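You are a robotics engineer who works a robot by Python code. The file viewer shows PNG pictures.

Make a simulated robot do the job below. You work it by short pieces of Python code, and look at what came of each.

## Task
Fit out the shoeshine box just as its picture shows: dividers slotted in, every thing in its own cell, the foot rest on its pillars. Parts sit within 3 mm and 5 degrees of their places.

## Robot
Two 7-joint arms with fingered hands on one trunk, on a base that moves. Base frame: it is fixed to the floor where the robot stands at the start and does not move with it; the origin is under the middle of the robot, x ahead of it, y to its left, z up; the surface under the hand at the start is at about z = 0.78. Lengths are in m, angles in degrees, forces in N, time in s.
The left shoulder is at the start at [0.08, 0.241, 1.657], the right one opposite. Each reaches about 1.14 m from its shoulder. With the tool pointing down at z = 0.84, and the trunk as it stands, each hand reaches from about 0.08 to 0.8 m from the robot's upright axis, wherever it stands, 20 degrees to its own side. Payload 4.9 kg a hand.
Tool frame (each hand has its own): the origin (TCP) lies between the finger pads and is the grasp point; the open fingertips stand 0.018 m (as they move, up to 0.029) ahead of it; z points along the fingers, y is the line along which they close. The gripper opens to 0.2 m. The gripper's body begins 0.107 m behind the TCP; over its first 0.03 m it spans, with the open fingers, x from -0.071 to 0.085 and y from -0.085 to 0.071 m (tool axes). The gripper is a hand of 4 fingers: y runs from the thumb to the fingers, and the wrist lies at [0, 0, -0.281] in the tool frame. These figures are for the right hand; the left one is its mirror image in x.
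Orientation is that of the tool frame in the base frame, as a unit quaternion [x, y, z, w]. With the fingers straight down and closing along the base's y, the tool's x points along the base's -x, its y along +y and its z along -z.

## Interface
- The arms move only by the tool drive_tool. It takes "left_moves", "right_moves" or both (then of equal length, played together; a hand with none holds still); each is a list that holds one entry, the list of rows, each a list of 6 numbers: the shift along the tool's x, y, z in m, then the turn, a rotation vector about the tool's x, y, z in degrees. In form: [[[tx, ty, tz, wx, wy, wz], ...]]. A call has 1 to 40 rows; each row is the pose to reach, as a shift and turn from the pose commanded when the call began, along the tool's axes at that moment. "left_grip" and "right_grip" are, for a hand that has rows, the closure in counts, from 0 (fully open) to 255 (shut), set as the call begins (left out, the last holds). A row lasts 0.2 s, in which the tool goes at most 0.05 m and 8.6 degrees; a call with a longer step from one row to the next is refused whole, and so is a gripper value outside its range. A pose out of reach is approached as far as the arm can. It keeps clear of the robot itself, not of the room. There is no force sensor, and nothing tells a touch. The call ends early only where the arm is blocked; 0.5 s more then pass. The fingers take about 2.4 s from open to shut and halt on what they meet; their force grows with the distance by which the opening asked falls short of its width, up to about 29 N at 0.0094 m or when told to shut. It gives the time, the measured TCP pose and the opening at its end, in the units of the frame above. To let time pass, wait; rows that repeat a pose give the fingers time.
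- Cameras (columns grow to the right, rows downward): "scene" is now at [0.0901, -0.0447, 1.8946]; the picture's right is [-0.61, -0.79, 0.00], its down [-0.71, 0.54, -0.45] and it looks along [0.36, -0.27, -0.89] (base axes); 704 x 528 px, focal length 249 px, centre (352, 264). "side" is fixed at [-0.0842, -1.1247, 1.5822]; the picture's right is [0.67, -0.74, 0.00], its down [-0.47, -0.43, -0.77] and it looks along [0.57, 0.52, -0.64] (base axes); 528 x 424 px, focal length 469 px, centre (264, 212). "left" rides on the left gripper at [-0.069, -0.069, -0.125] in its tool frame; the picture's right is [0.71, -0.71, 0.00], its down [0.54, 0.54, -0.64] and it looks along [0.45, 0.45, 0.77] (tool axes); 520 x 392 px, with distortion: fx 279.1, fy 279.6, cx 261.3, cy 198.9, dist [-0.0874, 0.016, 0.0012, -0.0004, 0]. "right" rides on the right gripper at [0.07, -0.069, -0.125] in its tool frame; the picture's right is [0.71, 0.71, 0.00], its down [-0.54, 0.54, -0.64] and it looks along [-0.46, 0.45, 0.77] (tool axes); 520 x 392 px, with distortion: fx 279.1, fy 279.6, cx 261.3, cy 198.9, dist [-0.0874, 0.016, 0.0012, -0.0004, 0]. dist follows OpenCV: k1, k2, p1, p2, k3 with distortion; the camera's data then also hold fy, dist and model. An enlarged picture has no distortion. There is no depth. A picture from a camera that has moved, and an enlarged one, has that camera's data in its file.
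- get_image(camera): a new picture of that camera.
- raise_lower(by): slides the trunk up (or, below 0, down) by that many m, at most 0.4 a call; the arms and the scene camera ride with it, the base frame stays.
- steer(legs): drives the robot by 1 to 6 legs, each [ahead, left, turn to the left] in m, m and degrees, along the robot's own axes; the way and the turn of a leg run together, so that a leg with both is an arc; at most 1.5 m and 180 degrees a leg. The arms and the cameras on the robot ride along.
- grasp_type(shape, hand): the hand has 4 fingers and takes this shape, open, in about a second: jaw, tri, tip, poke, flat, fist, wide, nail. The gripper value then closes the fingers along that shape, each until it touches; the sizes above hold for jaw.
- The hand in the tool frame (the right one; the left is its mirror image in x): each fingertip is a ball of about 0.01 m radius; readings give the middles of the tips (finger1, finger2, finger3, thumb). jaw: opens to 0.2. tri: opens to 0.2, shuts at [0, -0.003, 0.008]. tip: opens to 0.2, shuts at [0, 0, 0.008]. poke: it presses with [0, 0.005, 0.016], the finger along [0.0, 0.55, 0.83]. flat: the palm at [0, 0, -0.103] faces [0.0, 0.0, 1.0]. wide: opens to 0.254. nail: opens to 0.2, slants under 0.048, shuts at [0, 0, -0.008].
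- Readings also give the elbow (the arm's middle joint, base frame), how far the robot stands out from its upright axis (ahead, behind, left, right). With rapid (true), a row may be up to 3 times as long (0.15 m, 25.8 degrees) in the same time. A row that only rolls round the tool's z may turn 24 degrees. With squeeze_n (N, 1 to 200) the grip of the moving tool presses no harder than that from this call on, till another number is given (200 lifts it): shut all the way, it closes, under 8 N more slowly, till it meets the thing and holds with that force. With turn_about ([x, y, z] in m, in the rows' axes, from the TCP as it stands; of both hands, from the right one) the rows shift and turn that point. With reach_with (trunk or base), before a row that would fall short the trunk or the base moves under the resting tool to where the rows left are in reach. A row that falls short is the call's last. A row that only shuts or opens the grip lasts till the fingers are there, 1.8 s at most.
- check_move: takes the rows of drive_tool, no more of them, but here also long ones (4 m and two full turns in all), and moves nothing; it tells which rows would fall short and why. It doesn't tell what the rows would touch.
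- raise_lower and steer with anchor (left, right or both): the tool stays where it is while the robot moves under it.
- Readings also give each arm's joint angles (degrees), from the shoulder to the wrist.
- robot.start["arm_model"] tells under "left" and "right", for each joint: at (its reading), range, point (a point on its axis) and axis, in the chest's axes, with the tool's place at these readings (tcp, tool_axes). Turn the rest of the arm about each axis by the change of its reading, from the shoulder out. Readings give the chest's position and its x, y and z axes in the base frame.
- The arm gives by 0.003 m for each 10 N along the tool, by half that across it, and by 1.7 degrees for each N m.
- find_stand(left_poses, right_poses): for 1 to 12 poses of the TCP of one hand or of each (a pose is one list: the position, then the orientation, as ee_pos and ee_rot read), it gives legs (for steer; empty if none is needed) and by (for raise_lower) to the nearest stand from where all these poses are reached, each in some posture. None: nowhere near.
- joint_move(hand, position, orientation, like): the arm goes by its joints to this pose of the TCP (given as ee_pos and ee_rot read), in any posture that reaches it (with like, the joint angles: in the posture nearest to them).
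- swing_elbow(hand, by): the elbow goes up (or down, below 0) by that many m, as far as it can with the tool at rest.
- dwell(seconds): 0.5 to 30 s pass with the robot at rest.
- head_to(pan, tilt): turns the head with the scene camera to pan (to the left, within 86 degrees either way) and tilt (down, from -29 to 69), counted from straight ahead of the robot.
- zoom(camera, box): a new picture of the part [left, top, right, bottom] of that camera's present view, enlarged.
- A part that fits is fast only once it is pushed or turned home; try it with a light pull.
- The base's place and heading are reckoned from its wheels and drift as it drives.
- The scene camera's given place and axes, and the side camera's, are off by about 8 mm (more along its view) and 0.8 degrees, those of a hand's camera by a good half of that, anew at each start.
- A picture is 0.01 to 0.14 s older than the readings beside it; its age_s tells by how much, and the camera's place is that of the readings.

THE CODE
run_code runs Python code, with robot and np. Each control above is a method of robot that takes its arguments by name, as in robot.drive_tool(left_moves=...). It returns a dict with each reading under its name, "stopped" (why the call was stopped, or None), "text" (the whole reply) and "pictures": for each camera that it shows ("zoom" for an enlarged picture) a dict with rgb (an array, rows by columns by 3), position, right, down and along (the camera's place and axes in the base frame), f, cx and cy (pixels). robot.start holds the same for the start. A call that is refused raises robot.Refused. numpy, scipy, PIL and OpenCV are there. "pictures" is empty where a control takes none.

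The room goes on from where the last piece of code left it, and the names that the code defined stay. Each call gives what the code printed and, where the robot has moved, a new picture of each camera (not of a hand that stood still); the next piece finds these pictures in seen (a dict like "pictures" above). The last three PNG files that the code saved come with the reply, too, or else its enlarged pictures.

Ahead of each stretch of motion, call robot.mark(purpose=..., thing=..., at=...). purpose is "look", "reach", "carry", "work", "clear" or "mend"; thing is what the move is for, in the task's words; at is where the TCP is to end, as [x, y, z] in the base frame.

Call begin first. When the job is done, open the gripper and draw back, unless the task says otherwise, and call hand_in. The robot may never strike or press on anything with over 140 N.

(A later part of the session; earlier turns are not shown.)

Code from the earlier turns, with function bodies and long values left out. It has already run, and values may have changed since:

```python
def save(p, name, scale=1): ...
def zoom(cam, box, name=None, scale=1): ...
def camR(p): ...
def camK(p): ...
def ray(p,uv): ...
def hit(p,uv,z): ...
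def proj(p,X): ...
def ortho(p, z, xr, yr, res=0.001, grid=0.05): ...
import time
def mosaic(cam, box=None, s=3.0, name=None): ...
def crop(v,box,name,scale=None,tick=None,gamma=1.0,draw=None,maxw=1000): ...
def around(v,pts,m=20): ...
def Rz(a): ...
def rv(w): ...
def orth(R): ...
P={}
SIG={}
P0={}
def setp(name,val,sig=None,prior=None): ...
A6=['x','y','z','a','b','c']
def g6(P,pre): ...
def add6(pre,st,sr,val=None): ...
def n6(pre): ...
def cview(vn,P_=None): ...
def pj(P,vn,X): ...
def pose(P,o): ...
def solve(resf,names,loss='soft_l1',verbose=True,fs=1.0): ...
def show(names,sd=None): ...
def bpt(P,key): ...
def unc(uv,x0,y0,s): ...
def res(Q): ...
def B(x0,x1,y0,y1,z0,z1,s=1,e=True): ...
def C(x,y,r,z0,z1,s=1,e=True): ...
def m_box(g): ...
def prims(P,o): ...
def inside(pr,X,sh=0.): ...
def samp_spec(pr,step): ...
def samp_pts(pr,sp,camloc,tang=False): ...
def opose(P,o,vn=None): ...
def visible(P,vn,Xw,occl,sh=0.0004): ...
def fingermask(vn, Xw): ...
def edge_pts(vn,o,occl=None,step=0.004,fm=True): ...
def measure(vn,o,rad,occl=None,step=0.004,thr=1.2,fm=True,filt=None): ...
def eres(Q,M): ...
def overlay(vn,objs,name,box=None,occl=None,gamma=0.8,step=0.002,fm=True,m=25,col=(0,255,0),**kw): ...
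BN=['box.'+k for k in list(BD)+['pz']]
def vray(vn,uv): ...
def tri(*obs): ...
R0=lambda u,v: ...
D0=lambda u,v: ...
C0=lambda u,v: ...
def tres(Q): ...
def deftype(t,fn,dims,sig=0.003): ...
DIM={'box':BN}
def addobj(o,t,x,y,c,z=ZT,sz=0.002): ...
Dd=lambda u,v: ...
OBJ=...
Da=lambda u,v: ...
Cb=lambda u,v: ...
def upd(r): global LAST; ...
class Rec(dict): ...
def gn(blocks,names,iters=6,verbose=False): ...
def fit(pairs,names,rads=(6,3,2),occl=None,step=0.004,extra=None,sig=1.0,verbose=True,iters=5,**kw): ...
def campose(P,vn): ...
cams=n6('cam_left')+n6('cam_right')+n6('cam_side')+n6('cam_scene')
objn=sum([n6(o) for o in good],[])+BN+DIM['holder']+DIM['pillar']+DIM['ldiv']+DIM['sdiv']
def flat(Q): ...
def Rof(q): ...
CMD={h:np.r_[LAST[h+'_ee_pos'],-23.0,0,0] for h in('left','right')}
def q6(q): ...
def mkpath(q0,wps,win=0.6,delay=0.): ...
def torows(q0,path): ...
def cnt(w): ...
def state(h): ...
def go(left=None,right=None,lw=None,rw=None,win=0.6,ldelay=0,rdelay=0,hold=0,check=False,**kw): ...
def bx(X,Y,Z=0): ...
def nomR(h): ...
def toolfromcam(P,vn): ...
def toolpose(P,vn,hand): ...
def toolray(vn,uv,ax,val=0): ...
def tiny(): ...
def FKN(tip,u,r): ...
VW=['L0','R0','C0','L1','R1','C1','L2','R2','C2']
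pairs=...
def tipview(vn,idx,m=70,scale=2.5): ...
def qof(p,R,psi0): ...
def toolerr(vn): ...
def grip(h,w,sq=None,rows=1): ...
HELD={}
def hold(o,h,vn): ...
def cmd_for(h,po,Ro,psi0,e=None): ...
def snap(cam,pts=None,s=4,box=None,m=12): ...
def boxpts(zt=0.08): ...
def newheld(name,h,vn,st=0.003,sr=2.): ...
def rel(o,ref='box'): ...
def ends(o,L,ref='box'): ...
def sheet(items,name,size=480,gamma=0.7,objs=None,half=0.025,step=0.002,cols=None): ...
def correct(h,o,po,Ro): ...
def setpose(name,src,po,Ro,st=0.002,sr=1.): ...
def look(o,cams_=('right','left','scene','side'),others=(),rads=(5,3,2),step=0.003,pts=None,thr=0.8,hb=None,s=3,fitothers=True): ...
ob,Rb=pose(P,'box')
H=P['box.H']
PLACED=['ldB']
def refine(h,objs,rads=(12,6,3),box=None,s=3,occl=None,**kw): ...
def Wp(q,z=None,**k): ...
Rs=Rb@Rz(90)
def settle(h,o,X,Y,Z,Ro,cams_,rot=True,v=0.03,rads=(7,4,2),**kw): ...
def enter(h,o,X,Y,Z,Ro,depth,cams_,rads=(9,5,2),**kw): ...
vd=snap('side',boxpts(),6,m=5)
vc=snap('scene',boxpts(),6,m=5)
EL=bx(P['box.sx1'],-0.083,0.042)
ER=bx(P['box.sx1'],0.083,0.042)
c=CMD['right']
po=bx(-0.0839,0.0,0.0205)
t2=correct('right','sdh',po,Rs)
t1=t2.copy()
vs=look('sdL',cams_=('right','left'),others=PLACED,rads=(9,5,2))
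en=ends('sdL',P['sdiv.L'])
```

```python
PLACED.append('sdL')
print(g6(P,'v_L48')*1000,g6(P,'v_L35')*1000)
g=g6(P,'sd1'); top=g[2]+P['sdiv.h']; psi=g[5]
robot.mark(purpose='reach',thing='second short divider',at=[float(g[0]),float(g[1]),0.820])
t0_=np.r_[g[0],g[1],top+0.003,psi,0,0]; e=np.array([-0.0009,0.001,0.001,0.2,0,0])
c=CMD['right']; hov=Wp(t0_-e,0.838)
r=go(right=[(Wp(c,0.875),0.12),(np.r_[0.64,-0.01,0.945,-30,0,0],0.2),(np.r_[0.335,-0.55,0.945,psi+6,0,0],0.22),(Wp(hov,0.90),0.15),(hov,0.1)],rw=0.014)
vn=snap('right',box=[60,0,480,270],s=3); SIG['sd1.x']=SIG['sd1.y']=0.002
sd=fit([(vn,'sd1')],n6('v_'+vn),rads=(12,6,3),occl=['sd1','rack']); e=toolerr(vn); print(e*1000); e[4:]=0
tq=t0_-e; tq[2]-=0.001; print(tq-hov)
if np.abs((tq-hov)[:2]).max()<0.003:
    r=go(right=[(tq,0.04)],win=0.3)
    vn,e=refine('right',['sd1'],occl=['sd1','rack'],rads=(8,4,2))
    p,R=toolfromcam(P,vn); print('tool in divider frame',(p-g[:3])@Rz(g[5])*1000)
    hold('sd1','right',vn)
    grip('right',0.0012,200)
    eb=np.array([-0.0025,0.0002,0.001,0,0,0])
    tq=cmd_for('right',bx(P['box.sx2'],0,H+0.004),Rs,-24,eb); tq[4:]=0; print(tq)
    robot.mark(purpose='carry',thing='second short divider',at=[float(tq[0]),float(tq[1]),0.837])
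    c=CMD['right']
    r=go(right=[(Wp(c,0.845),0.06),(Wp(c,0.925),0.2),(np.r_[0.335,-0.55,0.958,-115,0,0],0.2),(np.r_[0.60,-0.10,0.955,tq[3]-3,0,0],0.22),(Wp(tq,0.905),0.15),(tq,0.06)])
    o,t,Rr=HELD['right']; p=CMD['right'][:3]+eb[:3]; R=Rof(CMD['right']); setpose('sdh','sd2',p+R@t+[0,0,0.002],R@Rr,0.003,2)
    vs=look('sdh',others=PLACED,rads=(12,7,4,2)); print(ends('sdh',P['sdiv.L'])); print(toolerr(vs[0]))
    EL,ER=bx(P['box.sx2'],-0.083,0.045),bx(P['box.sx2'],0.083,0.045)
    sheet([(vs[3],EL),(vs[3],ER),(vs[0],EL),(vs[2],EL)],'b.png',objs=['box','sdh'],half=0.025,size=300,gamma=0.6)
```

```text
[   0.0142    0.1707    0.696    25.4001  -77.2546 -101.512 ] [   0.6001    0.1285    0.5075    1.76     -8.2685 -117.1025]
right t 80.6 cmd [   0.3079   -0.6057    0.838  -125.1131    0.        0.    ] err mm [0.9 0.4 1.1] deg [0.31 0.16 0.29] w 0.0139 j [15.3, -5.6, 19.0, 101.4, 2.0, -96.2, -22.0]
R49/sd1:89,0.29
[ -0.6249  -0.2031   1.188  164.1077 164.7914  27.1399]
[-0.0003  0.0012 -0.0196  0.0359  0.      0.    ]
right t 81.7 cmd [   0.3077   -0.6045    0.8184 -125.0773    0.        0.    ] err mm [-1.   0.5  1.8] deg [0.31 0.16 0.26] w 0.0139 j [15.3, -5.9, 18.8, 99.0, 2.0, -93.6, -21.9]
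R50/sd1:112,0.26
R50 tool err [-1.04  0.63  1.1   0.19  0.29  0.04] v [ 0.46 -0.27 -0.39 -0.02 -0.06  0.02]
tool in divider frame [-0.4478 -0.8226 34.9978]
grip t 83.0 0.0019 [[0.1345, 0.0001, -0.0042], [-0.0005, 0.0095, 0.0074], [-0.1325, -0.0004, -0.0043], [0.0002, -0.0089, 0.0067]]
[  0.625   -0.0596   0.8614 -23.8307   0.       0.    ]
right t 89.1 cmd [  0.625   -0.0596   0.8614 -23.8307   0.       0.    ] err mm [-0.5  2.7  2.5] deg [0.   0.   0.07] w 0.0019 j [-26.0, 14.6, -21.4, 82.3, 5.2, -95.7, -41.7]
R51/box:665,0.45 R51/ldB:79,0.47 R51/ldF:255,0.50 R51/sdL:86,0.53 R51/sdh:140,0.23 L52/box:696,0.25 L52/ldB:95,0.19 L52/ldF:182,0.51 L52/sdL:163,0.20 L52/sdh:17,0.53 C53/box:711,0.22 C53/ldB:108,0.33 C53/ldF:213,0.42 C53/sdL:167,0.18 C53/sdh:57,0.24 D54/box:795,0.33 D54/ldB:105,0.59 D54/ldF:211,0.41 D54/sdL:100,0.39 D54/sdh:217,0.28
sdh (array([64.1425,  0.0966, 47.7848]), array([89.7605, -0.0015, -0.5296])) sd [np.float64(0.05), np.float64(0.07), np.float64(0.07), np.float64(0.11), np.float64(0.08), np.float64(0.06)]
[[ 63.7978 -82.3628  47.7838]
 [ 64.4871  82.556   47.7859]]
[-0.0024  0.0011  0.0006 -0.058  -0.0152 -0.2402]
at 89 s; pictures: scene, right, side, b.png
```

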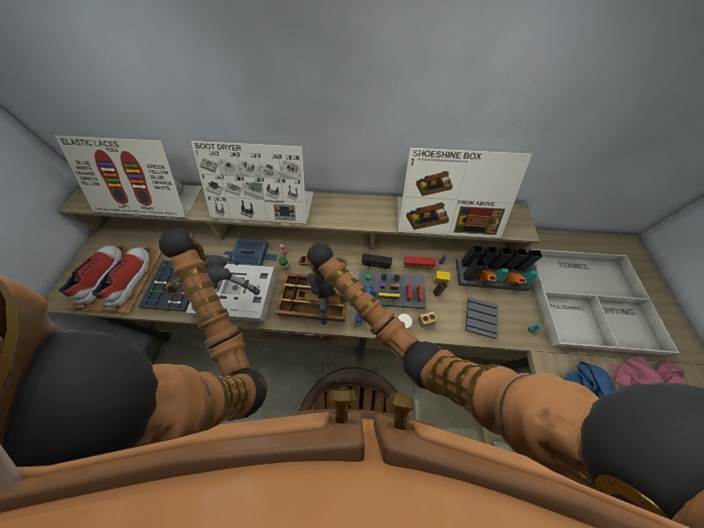

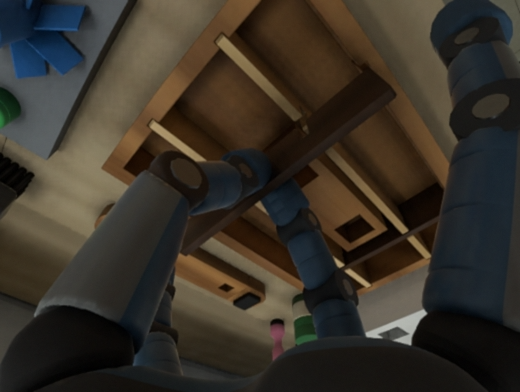

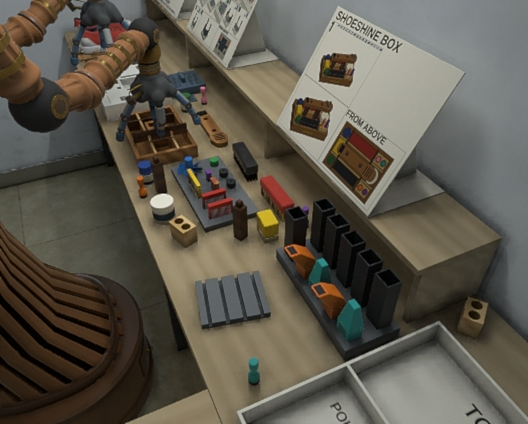

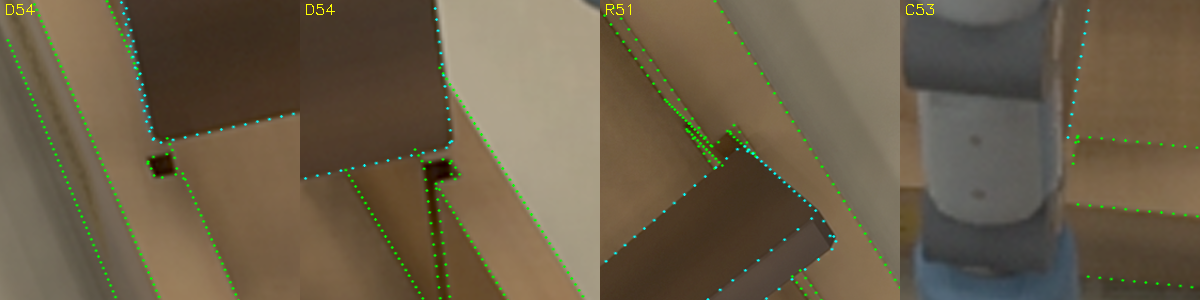

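```python
t0=time.time()
for vn in VW:
    for k in 'xyz': SIG['v_%s.%s'%(vn,k)]=0.0008
    for k in 'abc': SIG['v_%s.%s'%(vn,k)]=0.1
more=[('R4','box'),('R20','box'),('R34','box'),('R15','box'),('R30','box')]
OCC={'R4':['ld2h_R4'],}
# measure with the occluders that stood in each view: keep it simple, robust loss handles the rest
allp=pairs+more
vw=sum([n6('v_'+vn) for vn in VW+[m[0] for m in more]],[])
for k in 'xyz': SIG['cam_right.'+k]=0.0007
sd=fit(allp,cams+vw+n6('st0')+objn,rads=(3,2),occl=OBJ,step=0.004,extra=flat,verbose=False); show(cams,sd); show(n6('box')+BN,sd); show(sum([n6('v_'+m[0]) for m in more],[]))
print([(m['vn'],round(float(np.median(np.abs(eres(P,m)/m['w']))),2)) for m in fit.Ms if m['o']=='box'],time.time()-t0)
b0=g6(P,'box').copy(); vs=look.vs
for k in A6: P0['box.'+k]=P['box.'+k]
SIG['box.z']=0.0001
for o in PLACED:
    for k in A6: P0[o+'.'+k]=P[o+'.'+k]
sd=fit([(v,ob) for v in vs for ob in look.occ],sum([n6('v_'+v) for v in vs],[])+n6('sdh')+n6('box')+sum([n6(o) for o in PLACED],[]),rads=(4,3,2),occl=look.occ,step=0.003,thr=0.8)
print('box moved',(g6(P,'box')-b0)*[1000,1000,1000,1,1,1]); print(rel('sdh')); print(ends('sdh',P['sdiv.L']))
for o in PLACED: print(o,rel(o))
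ob,Rb=pose(P,'box'); H=P['box.H']; Rs=Rb@Rz(90)
overlay(vs[0],['box','sdh'],'a.png',occl=look.occ,box=[300,0,1500,800],step=0.003)
```

```text
cam_left.x=-2.95(0.57) cam_left.y=-1.61(0.70) cam_left.z=-5.45(0.76) cam_left.a=0.23(0.06) cam_left.b=0.27(0.07) cam_left.c=-0.07(0.07) cam_right.x=-2.61(0.29) cam_right.y=-1.06(0.49) cam_right.z=-1.44(0.55) cam_right.a=-0.09(0.04) cam_right.b=0.05(0.05) cam_right.c=0.16(0.05) cam_side.x=-1.30(1.04) cam_side.y=1.19(0.81) cam_side.z=4.06(1.15) cam_side.a=-0.33(0.02) cam_side.b=0.17(0.04) cam_side.c=0.23(0.04) cam_scene.x=-0.41(0.88) cam_scene.y=3.02(1.00) cam_scene.z=15.10(1.03) cam_scene.a=-0.34(0.07) cam_scene.b=-0.10(0.07) cam_scene.c=0.25(0.07)
box.x=649.69(0.30) box.y=0.12(0.30) box.z=782.11(0.76) box.a=-0.01(0.01) box.b=0.00(0.01) box.c=-113.91(0.04) box.L=281.17(0.22) box.W=181.38(0.14) box.H=41.55(0.10) box.t=11.66(0.02) box.fl=8.07(0.10) box.bx=-10.11(0.04) box.by=-0.01(0.01) box.bl=127.53(0.11) box.bw=43.44(0.04) box.bh=33.67(0.10) box.px1=-51.86(0.06) box.px2=31.94(0.05) box.ps=26.85(0.04) box.sx1=-83.94(0.07) box.sx2=63.76(0.06) box.sy1=-33.86(0.04) box.sy2=33.90(0.04) box.sw=6.89(0.03) box.sd=4.50(0.03) box.pz=11.60(0.16)
v_R4.x=-0.69 v_R4.y=-0.19 v_R4.z=-0.39 v_R4.a=0.10 v_R4.b=0.03 v_R4.c=0.07 v_R20.x=-0.56 v_R20.y=-1.25 v_R20.z=-0.12 v_R20.a=-0.01 v_R20.b=0.06 v_R20.c=0.00 v_R34.x=-0.27 v_R34.y=0.08 v_R34.z=-0.23 v_R34.a=-0.00 v_R34.b=0.02 v_R34.c=0.05 v_R15.x=0.59 v_R15.y=-0.46 v_R15.z=-0.55 v_R15.a=-0.05 v_R15.b=-0.06 v_R15.c=-0.05 v_R30.x=-0.72 v_R30.y=0.29 v_R30.z=0.52 v_R30.a=-0.04 v_R30.b=-0.00 v_R30.c=-0.09
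[('R0', 0.19), ('D0', 0.17), ('C0', 0.13), ('C1', 0.17), ('L0', 0.28), ('L1', 0.16), ('L2', 0.17), ('C2', 0.2), ('D2', 0.18), ('R4', 0.4), ('R20', 0.28), ('R34', 0.35), ('R15', 0.28), ('R30', 0.28)] 13.520034074783325
R51/box:659,0.30 R51/ldB:83,0.25 R51/ldF:268,0.22 R51/sdL:85,0.37 R51/sdh:138,0.21 L52/box:693,0.17 L52/ldB:93,0.13 L52/ldF:179,0.09 L52/sdL:164,0.19 L52/sdh:16,0.54 C53/box:716,0.19 C53/ldB:110,0.30 C53/ldF:214,0.31 C53/sdL:170,0.17 C53/sdh:49,0.20 D54/box:793,0.28 D54/ldB:105,0.16 D54/ldF:211,0.29 D54/sdL:102,0.33 D54/sdh:217,0.19
box moved [ 0.1025  0.1304 -0.0153 -0.0026  0.0027  0.02  ]
(array([64.2326,  0.4042, 47.7402]), array([89.7062, -0.0261, -0.6796]))
[[ 63.8094 -82.1022  47.7727]
 [ 64.6558  82.9105  47.7076]]
ldB (array([ 0.3998, 34.2122,  8.5496]), array([ 0.0022, -0.0326,  0.0056]))
ldF (array([  0.3323, -33.4606,   8.3753]), array([-0.0192,  0.1172,  0.0157]))
sdL (array([-84.235 ,   0.4582,   8.4285]), array([90.052 ,  0.0102,  0.0273]))
at 89 s; pictures: a.png
```

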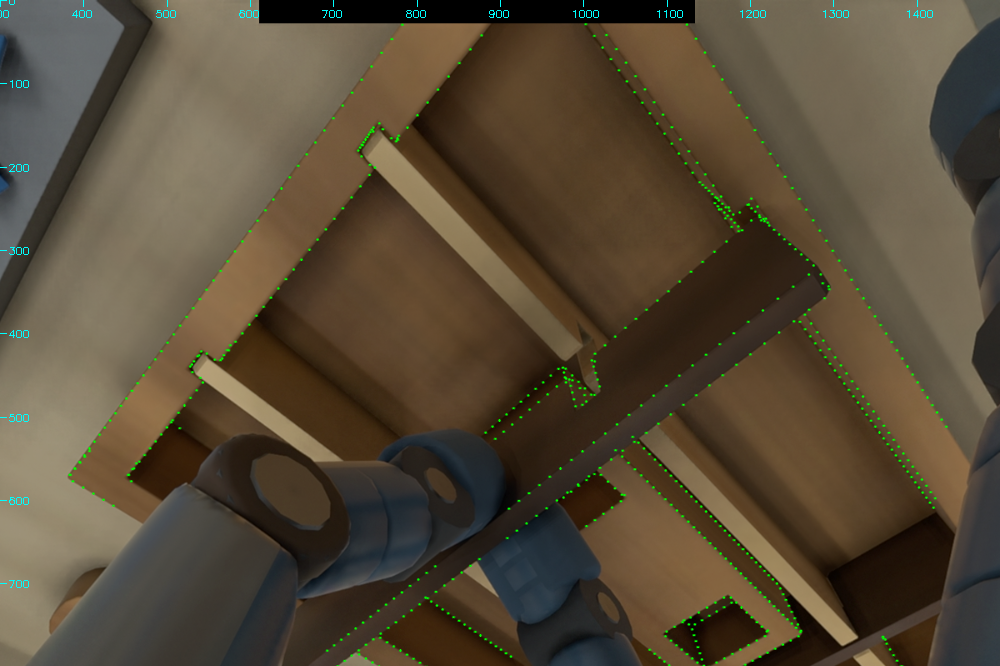

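```python
vs=enter('right','sdh',0.0638,0.0003,H+0.0035,Rs,0.009,('right','side'),rads=(14,8,4,2)); en=ends('sdh',P['sdiv.L']); print(en)
sheet([(vs[1],EL),(vs[1],ER),(vs[0],EL)],'b.png',objs=['box','sdh'],half=0.02,size=330,gamma=0.6)
```

```text
corr [ 0.08  0.44 -2.69  0.29  0.    0.  ]
right t 90.8 cmd [  0.6251  -0.0592   0.8497 -23.5385   0.       0.    ] err mm [-0.1  3.5  7.7] deg [-0.02 -0.11  0.11] w 0.0022 j [-26.0, 14.7, -21.6, 81.2, 5.3, -94.6, -42.2]
R55/box:639,0.28 R55/ldB:74,0.23 R55/ldF:257,0.19 R55/sdL:81,0.43 R55/sdh:92,0.25 D56/box:767,0.27 D56/ldB:100,0.17 D56/ldF:219,0.26 D56/sdL:100,0.34 D56/sdh:183,0.32
sdh (array([64.7579,  0.1676, 42.3902]), array([90.14  , -0.0262,  6.8245])) sd [np.float64(0.07), np.float64(0.09), np.float64(0.11), np.float64(0.13), np.float64(0.1), np.float64(0.08)]
[[ 64.9604 -82.3396  42.4039]
 [ 64.5554  82.6748  42.3766]]
at 91 s; pictures: scene, right, side, b.png
```

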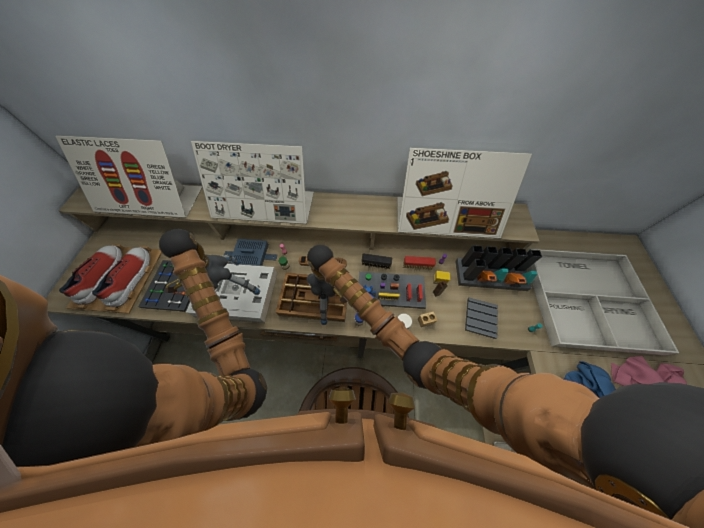

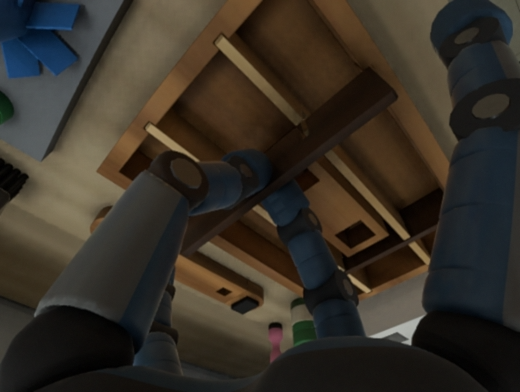

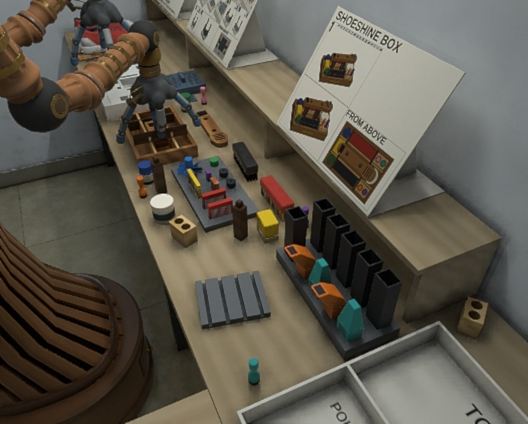

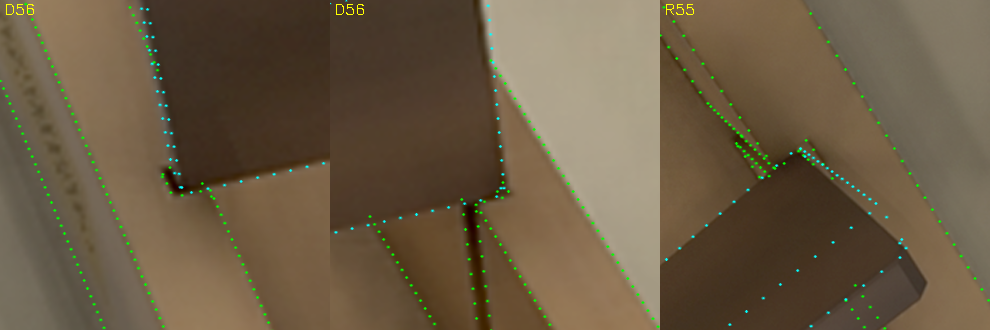

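```python
vl=snap('left',boxpts(),4); vc=snap('scene',boxpts(),6,m=5); vs=look.vs+[vl,vc]
setpose('sdh','sd2',bx(0.064,0.0003,0.0416),Rs,0.002,1)
fit([(v,'box') for v in vs[2:]],n6('v_'+vl)+n6('v_'+vc),rads=(5,3),verbose=False)
sd=fit([(v,ob) for v in vs for ob in look.occ],sum([n6('v_'+v) for v in vs],[])+n6('sdh'),rads=(7,4,2),occl=look.occ,step=0.003,thr=0.8); print(rel('sdh')); print(ends('sdh',P['sdiv.L'])); print(toolerr(vs[0])*1000, g6(P,'v_'+vs[0])*1000)
EL,ER=bx(P['box.sx2'],-0.083,0.042),bx(P['box.sx2'],0.083,0.042)
sheet([(vs[1],EL),(vs[1],ER),(vs[0],EL),(vs[3],EL)],'b.png',objs=['box','sdh'],half=0.012,size=330,gamma=0.6)
```

```text
R55/box:637,0.27 R55/ldB:73,0.22 R55/ldF:260,0.20 R55/sdL:81,0.42 R55/sdh:148,0.17 D56/box:761,0.27 D56/ldB:100,0.17 D56/ldF:216,0.26 D56/sdL:100,0.34 D56/sdh:216,0.35 L57/box:694,0.17 L57/ldB:95,0.13 L57/ldF:183,0.08 L57/sdL:166,0.19 L57/sdh:27,0.52 C58/box:708,0.21 C58/ldB:108,0.33 C58/ldF:214,0.27 C58/sdL:172,0.19 C58/sdh:55,0.28
(array([64.8205,  0.4197, 42.2397]), array([90.1913, -0.0091, -3.4228]))
[[ 65.095  -82.0873  42.2693]
 [ 64.546   82.9267  42.2102]]
[  -0.7227    1.0684    6.4386  251.1518  -52.5321 -201.9647] [ -0.6233   0.3987  -0.1562  23.8198 -34.411    4.2052]
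at 91 s; pictures: b.png
```

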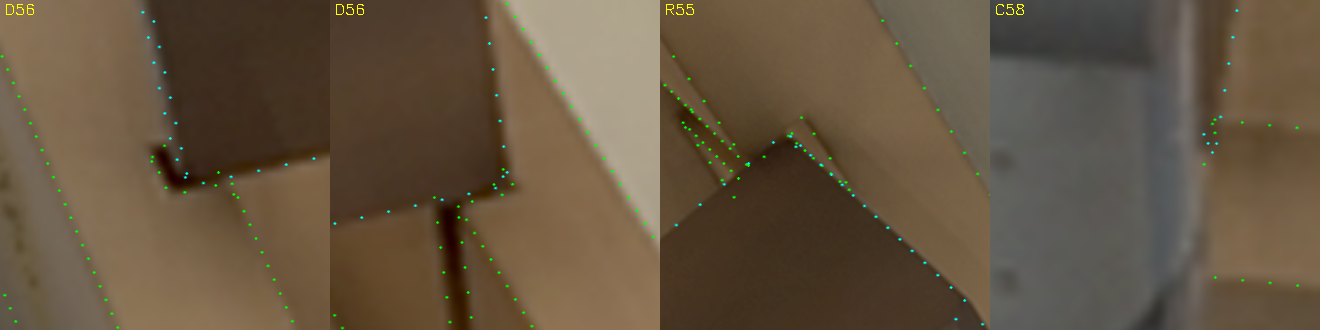

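```python
c=CMD['right']; t1=c.copy(); t1[2]+=0.0048; t1[3]-=0.2
t2=t1.copy(); t2[:3]+=Rb@[-0.0018,0,0]
t3=t2.copy(); t3[:3]+=Rb@[0.0005,0,-0.004]
r=go(right=[(t1,0.015),(t2,0.003),(t3,0.008)],win=0.2)
setpose('sdh','sd2',bx(0.0638,0.0003,0.037),Rs,0.002,1.5)
vs=look('sdh',cams_=('right','side'),others=PLACED,rads=(9,5,3,2)); print(ends('sdh',P['sdiv.L'])); print(toolerr(vs[0])*1000)
sheet([(vs[1],EL),(vs[1],ER),(vs[0],EL)],'b.png',objs=['box','sdh'],half=0.02,size=330,gamma=0.6)
```

```text
right t 92.7 cmd [  0.6256  -0.058    0.8505 -23.7385   0.       0.    ] err mm [-0.5  0.7  1.4] deg [-0.09  0.14  0.42] w 0.0019 j [-26.1, 14.6, -21.6, 80.8, 5.3, -94.3, -42.1]
R59/box:600,0.29 R59/ldB:66,0.18 R59/ldF:246,0.20 R59/sdL:78,0.39 R59/sdh:139,0.18 D60/box:722,0.27 D60/ldB:97,0.21 D60/ldF:218,0.26 D60/sdL:96,0.34 D60/sdh:204,0.23
sdh (array([64.6563, -0.5813, 37.3151]), array([89.9836,  0.098 , -2.4352])) sd [np.float64(0.05), np.float64(0.08), np.float64(0.09), np.float64(0.12), np.float64(0.08), np.float64(0.07)]
[[ 64.6358 -83.0886  37.1731]
 [ 64.6769  81.9261  37.4572]]
[ -2.1898   0.4545   1.2211 440.6174 -50.7233  15.3358]
at 93 s; pictures: scene, right, side, b.png
```

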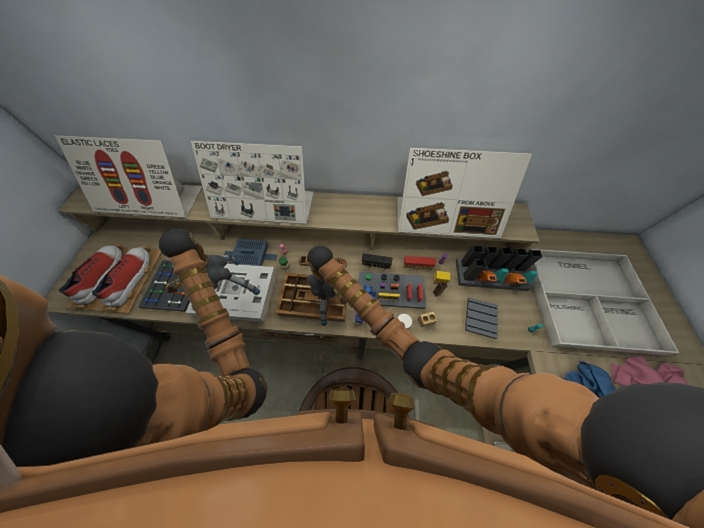

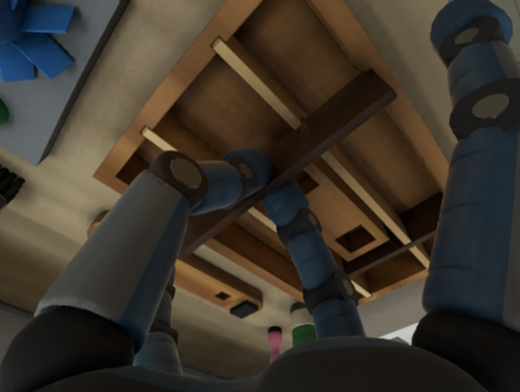

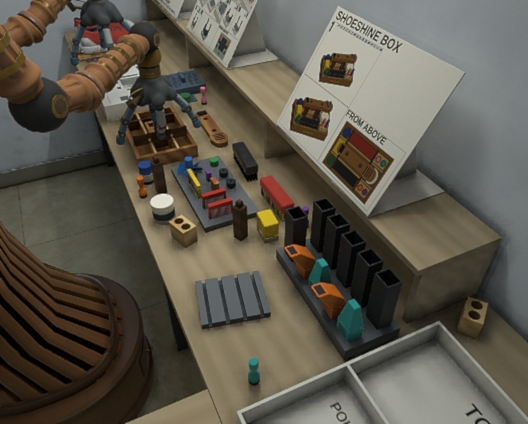

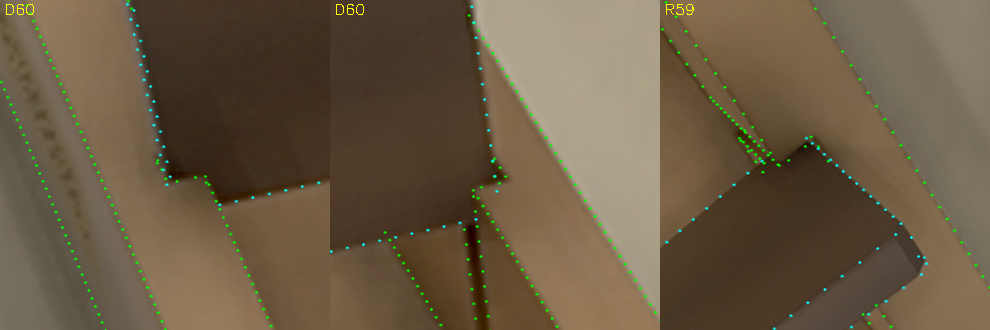

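```python
c=CMD['right']; t1=c.copy(); t1[:3]+=Rb@[0.0006,0.0006,-0.004]; t2=t1.copy(); t2[2]-=0.0115
r=go(right=[(t1,0.015),(t2,0.02)],win=0.3)
grip('right',0.014)
setpose('sdR','sd2',bx(0.064,0,P['box.fl']),Rs,0.004); vs=look('sdR',cams_=('right','side'),others=PLACED,rads=(9,5,2)); en=ends('sdR',P['sdiv.L']); print(en)
sheet([(vs[1],EL),(vs[1],ER),(vs[0],EL)],'b.png',objs=['box','sdR'],half=0.03,size=330,gamma=0.6)
```

```text
right t 94.4 cmd [  0.6259  -0.0588   0.835  -23.7385   0.       0.    ] err mm [-1.8  1.2  2.4] deg [0.   0.   0.42] w 0.0019 j [-26.1, 14.7, -21.6, 78.6, 5.4, -92.1, -42.3]
grip t 95.9 0.0149 [[0.1435, -0.0004, -0.012], [0.0008, 0.0172, 0.0078], [-0.1458, -0.0001, -0.0123], [-0.0002, -0.0172, 0.0075]]
R61/box:578,0.41 R61/ldB:67,0.16 R61/ldF:259,0.24 R61/sdL:68,0.55 R61/sdR:133,0.11 D62/box:735,0.28 D62/ldB:90,0.23 D62/ldF:236,0.26 D62/sdL:75,0.33 D62/sdR:149,0.13
sdR (array([64.322 , -0.0372,  8.5431]), array([90.0704, -0.1002, -0.1219])) sd [np.float64(0.08), np.float64(0.08), np.float64(0.1), np.float64(0.12), np.float64(0.09), np.float64(0.07)]
[[ 64.4232 -82.5445   8.6875]
 [ 64.2208  82.47     8.3986]]
at 96 s; pictures: scene, right, side, b.png
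```

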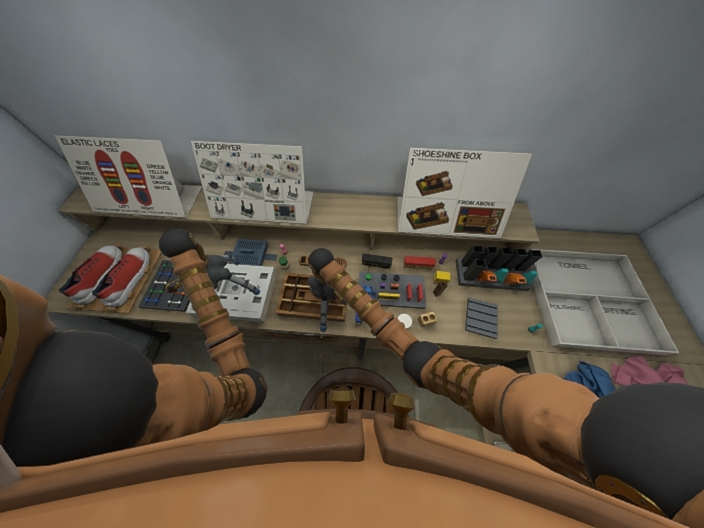

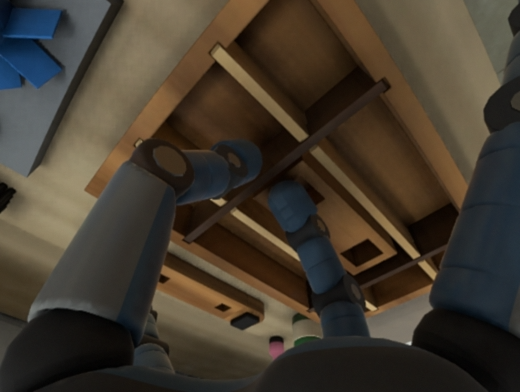

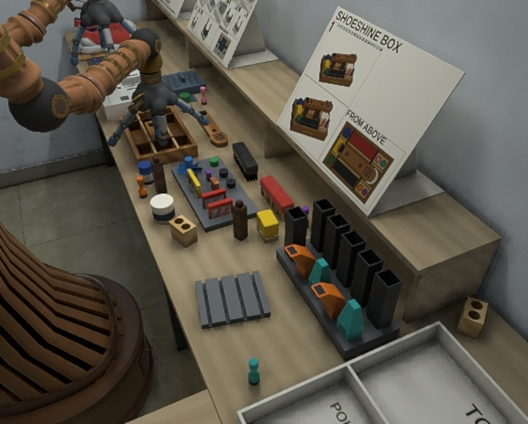

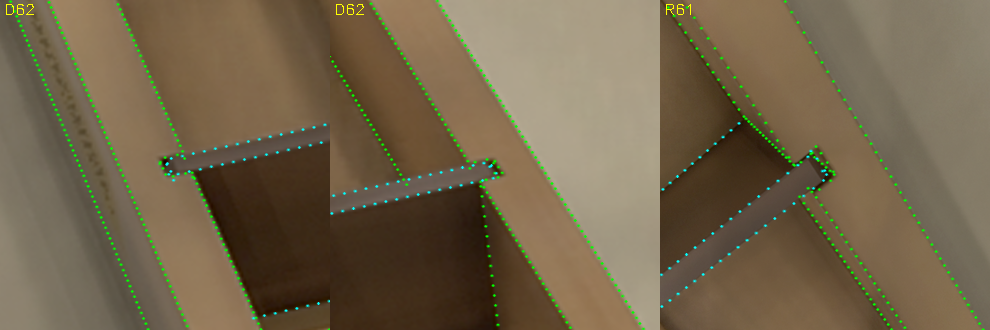

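```python
PLACED.append('sdR')
ZT=P['box.z']-0.001
def ctr(o,z): return np.r_[P[o+'.x'],P[o+'.y'],ZT+z]
sheet([('R47',ctr('green',0.03)),('R47',ctr('pink',0.03)),('D2',ctr('green',0.03)),('D2',ctr('pink',0.03)),('R15',ctr('blue',0.03)),('R15',ctr('black',0.03)),('D0',ctr('white',0.03)),('D0',ctr('yellow',0.03))],'a.png',half=0.05,size=330,cols=4,gamma=0.7)
mosaic('scene',[395,148,505,238],6,'card'); crop('card',[0,200,700,560],'b.png',scale=1.8,gamma=0.7,tick=0)
```

```text
at 96 s; pictures: a.png, b.png
```

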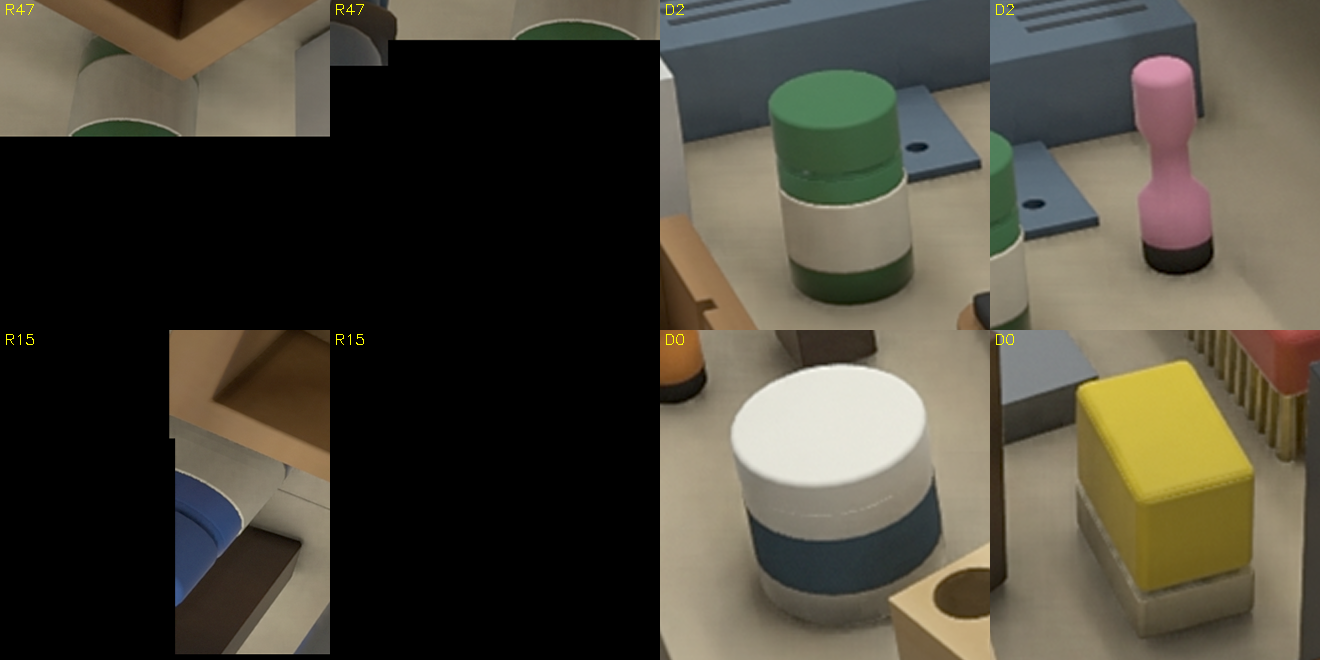

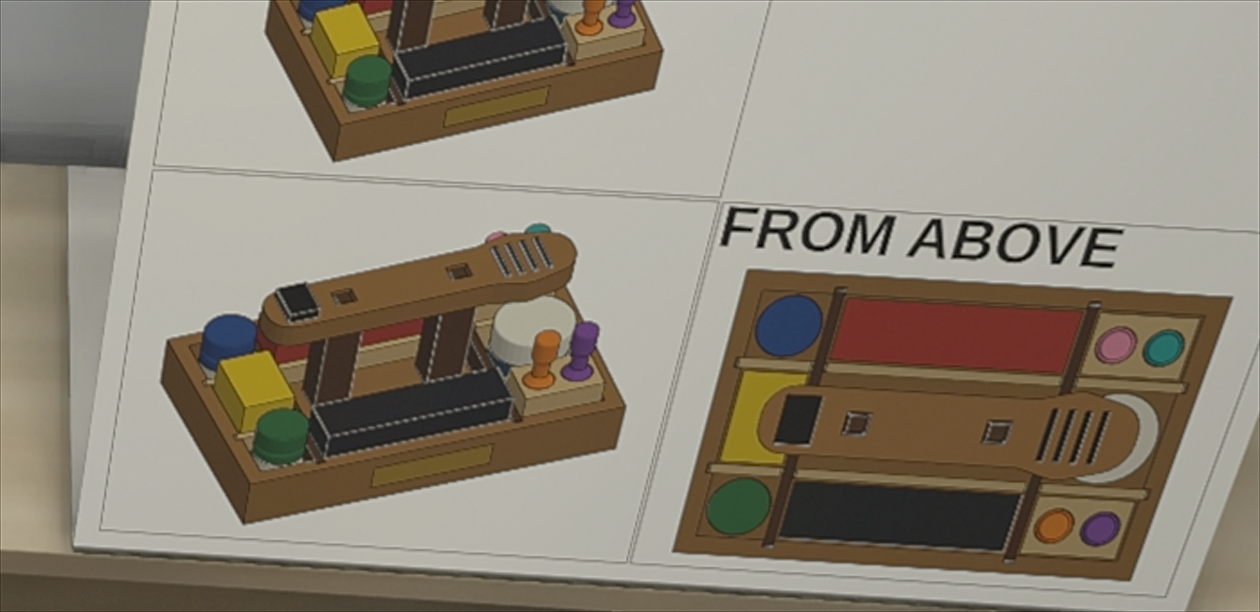

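```python
deftype('jar',lambda g:[C(0,0,g('r'),0,g('h')-0.0007,1,'stb')],dict(r=18.8,h=58),0.004)
deftype('wjar',lambda g:[C(0,0,g('r'),0,g('h')-0.0007,1,'stb')],dict(r=29,h=55),0.004)
deftype('daub',lambda g:[C(0,0,g('r'),0,0.022,1,'sb'),C(0,0,0.0055,0.022,0.044,1,''),C(0,0,g('r2'),0.046,g('h')-0.001,1,'st')],dict(r=10.3,r2=8.5,h=64))
deftype('brush',lambda g:[B(-g('L')/2,g('L')/2,-g('W')/2,g('W')/2,g('z0'),g('h'))],dict(L=136,W=36,z0=27,h=49),0.004)
THINGS=['white','blue','green','orange','purple','teal','pink','yellow','red','black']
for o in THINGS: P[o+'.z']=P0[o+'.z']=ZT; SIG[o+'.z']=0.0007; P[o+'.x']+=0.004; P[o+'.y']-=0.004
OCC=['box','hold1','pil1','pil2']+THINGS
P['green.x']-=0.006; P['green.y']-=0.004
def F(objs,views,t,rads=(10,6,3,2),**kw):
    nm=sum([n6(o) for o in objs],[])+DIM[t]; sd=fit([(v,o) for o in objs for v in views[o]],nm,rads=rads,occl=OCC,step=0.002,**kw); show([n for n in nm if n[-2:] not in('.a','.b')],sd)
F(['blue','green'],dict(blue=['L0','L1','C0','C1','C2','D0'],green=['C1','C2','D0','D2']),'jar')
F(['white'],dict(white=['R0','C0','C1','C2','D0']),'wjar')
F(['orange','purple','pink','teal'],dict(orange=['C0','C1','C2','D0'],purple=['R0','C1','C2'],pink=['C1','C2','D2','D0'],teal=['D0']),'daub',rads=(7,5,3,2))
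F(['yellow'],dict(yellow=['R0','C0','C1','C2','D0']),'sponge',rads=(7,5,3))
F(['red','black'],dict(red=['R0','C0','C2','D0'],black=['R0','L1','C0','C2','D0']),'brush',rads=(9,6,3))
overlay('C2',THINGS,'a.png',occl=OCC,maxw=1300,box=[0,0,1400,700]); overlay('D0',THINGS,'b.png',occl=OCC,box=[280,170,1050,850],maxw=1000)
```

```text
L0/blue:143,0.33 L1/blue:145,0.29 C0/blue:145,0.23 C1/blue:140,0.28 C2/blue:145,0.33 D0/blue:86,0.32 C1/green:146,0.24 C2/green:146,0.21 D0/green:146,0.28 D2/green:146,0.41
blue.x=495.76(0.04) blue.y=-149.70(0.03) blue.z=780.61(0.13) blue.c=3.49(1.72) green.x=848.41(0.09) green.y=92.45(0.08) green.z=780.50(0.14) green.c=-5.65(1.99) jar.r=18.73(0.03) jar.h=58.55(0.13)
R0/white:186,0.42 C0/white:187,0.19 C1/white:187,0.27 C2/white:187,0.34 D0/white:176,0.33
white.x=427.02(0.04) white.y=-311.73(0.05) white.z=782.82(0.19) white.c=9.34(2.00) wjar.r=28.47(0.05) wjar.h=54.09(0.21)
C0/orange:82,0.10 C1/orange:82,0.19 C2/orange:82,0.14 D0/orange:82,0.25 R0/purple:82,0.10 C1/purple:82,0.13 C2/purple:82,0.14 C1/pink:82,0.23 C2/pink:82,0.21 D2/pink:83,0.56 D0/pink:83,0.39 D0/teal:82,0.20
orange.x=444.89(0.07) orange.y=-196.84(0.07) orange.z=781.42(0.22) orange.c=3.84(4.26) purple.x=641.42(0.09) purple.y=-603.27(0.06) purple.z=781.57(0.23) purple.c=-4.92(2.84) pink.x=923.73(0.14) pink.y=81.84(0.11) pink.z=781.01(0.21) pink.c=2.89(4.61) teal.x=246.48(0.32) teal.y=-797.85(0.31) teal.z=781.08(0.69) teal.c=-6.01(4.38) daub.r=10.79(0.04) daub.r2=8.67(0.05) daub.h=61.14(0.18)
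R0/yellow:213,0.88 C0/yellow:198,0.46 C1/yellow:194,0.47 C2/yellow:194,0.44 D0/yellow:218,0.77
yellow.x=558.27(0.05) yellow.y=-552.54(0.05) yellow.z=779.66(0.22) yellow.c=-117.59(0.11) sponge.L=56.23(0.10) sponge.W=36.15(0.08) sponge.h=55.57(0.24)
R0/red:276,0.59 C0/red:280,0.23 C2/red:292,0.21 D0/red:272,0.29 R0/black:248,0.57 L1/black:143,1.16 C0/black:294,0.17 C2/black:270,0.25 D0/black:268,0.35
red.x=661.04(0.08) red.y=-494.16(0.06) red.z=781.36(0.49) red.c=-112.74(0.05) black.x=729.56(0.07) black.y=-313.25(0.06) black.z=780.64(0.49) black.c=-117.96(0.04) brush.L=135.24(0.10) brush.W=31.79(0.05) brush.z0=19.59(0.50) brush.h=50.10(0.49)
at 96 s; pictures: a.png, b.png
```

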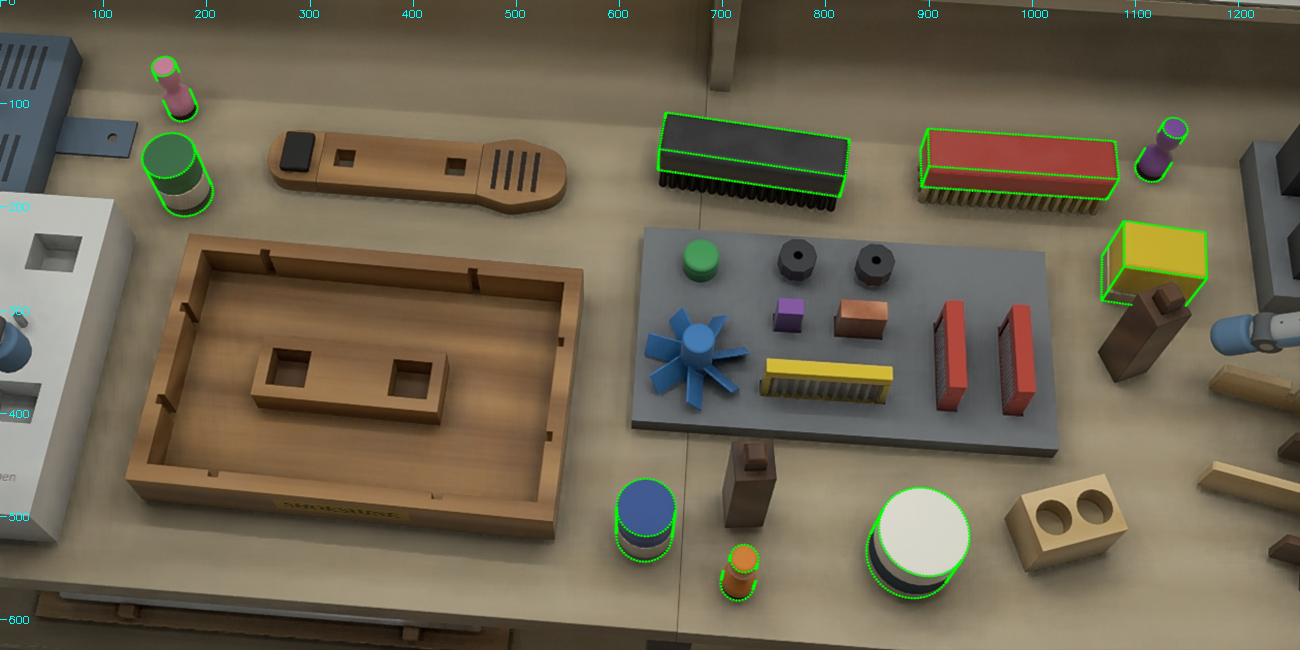

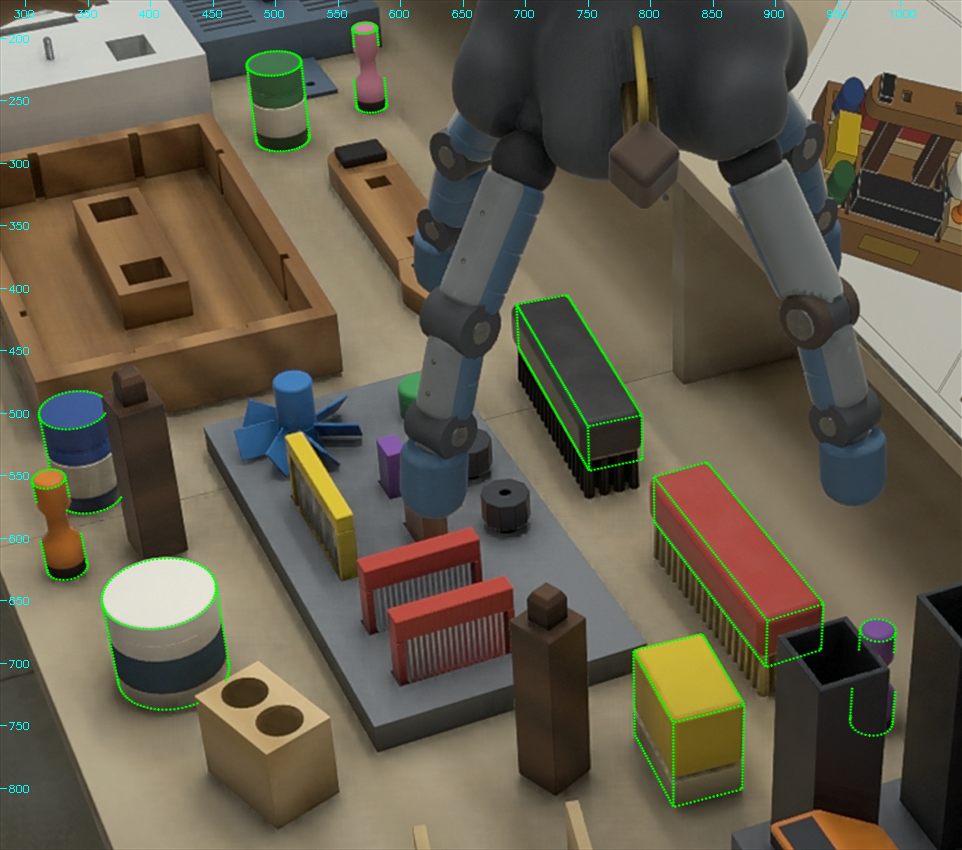

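```python
mosaic('scene',[470,225,600,300],6,'CR'); add6('v_CR',0.0008,0.1); mosaic('side',[270,185,528,400],4,'DR')
mosaic('scene',[180,205,400,335],5,'CL'); add6('v_CL',0.0008,0.1)
crop('CR',[0,0,2000,2000],'a.png',scale=1.2,gamma=0.7); crop('CL',[0,0,2000,2000],'b.png',scale=1.0,gamma=0.7); crop('DR',[0,0,2000,2000],'c.png',scale=0.9,gamma=0.7)
```

```text
at 96 s; pictures: a.png, b.png, c.png
```

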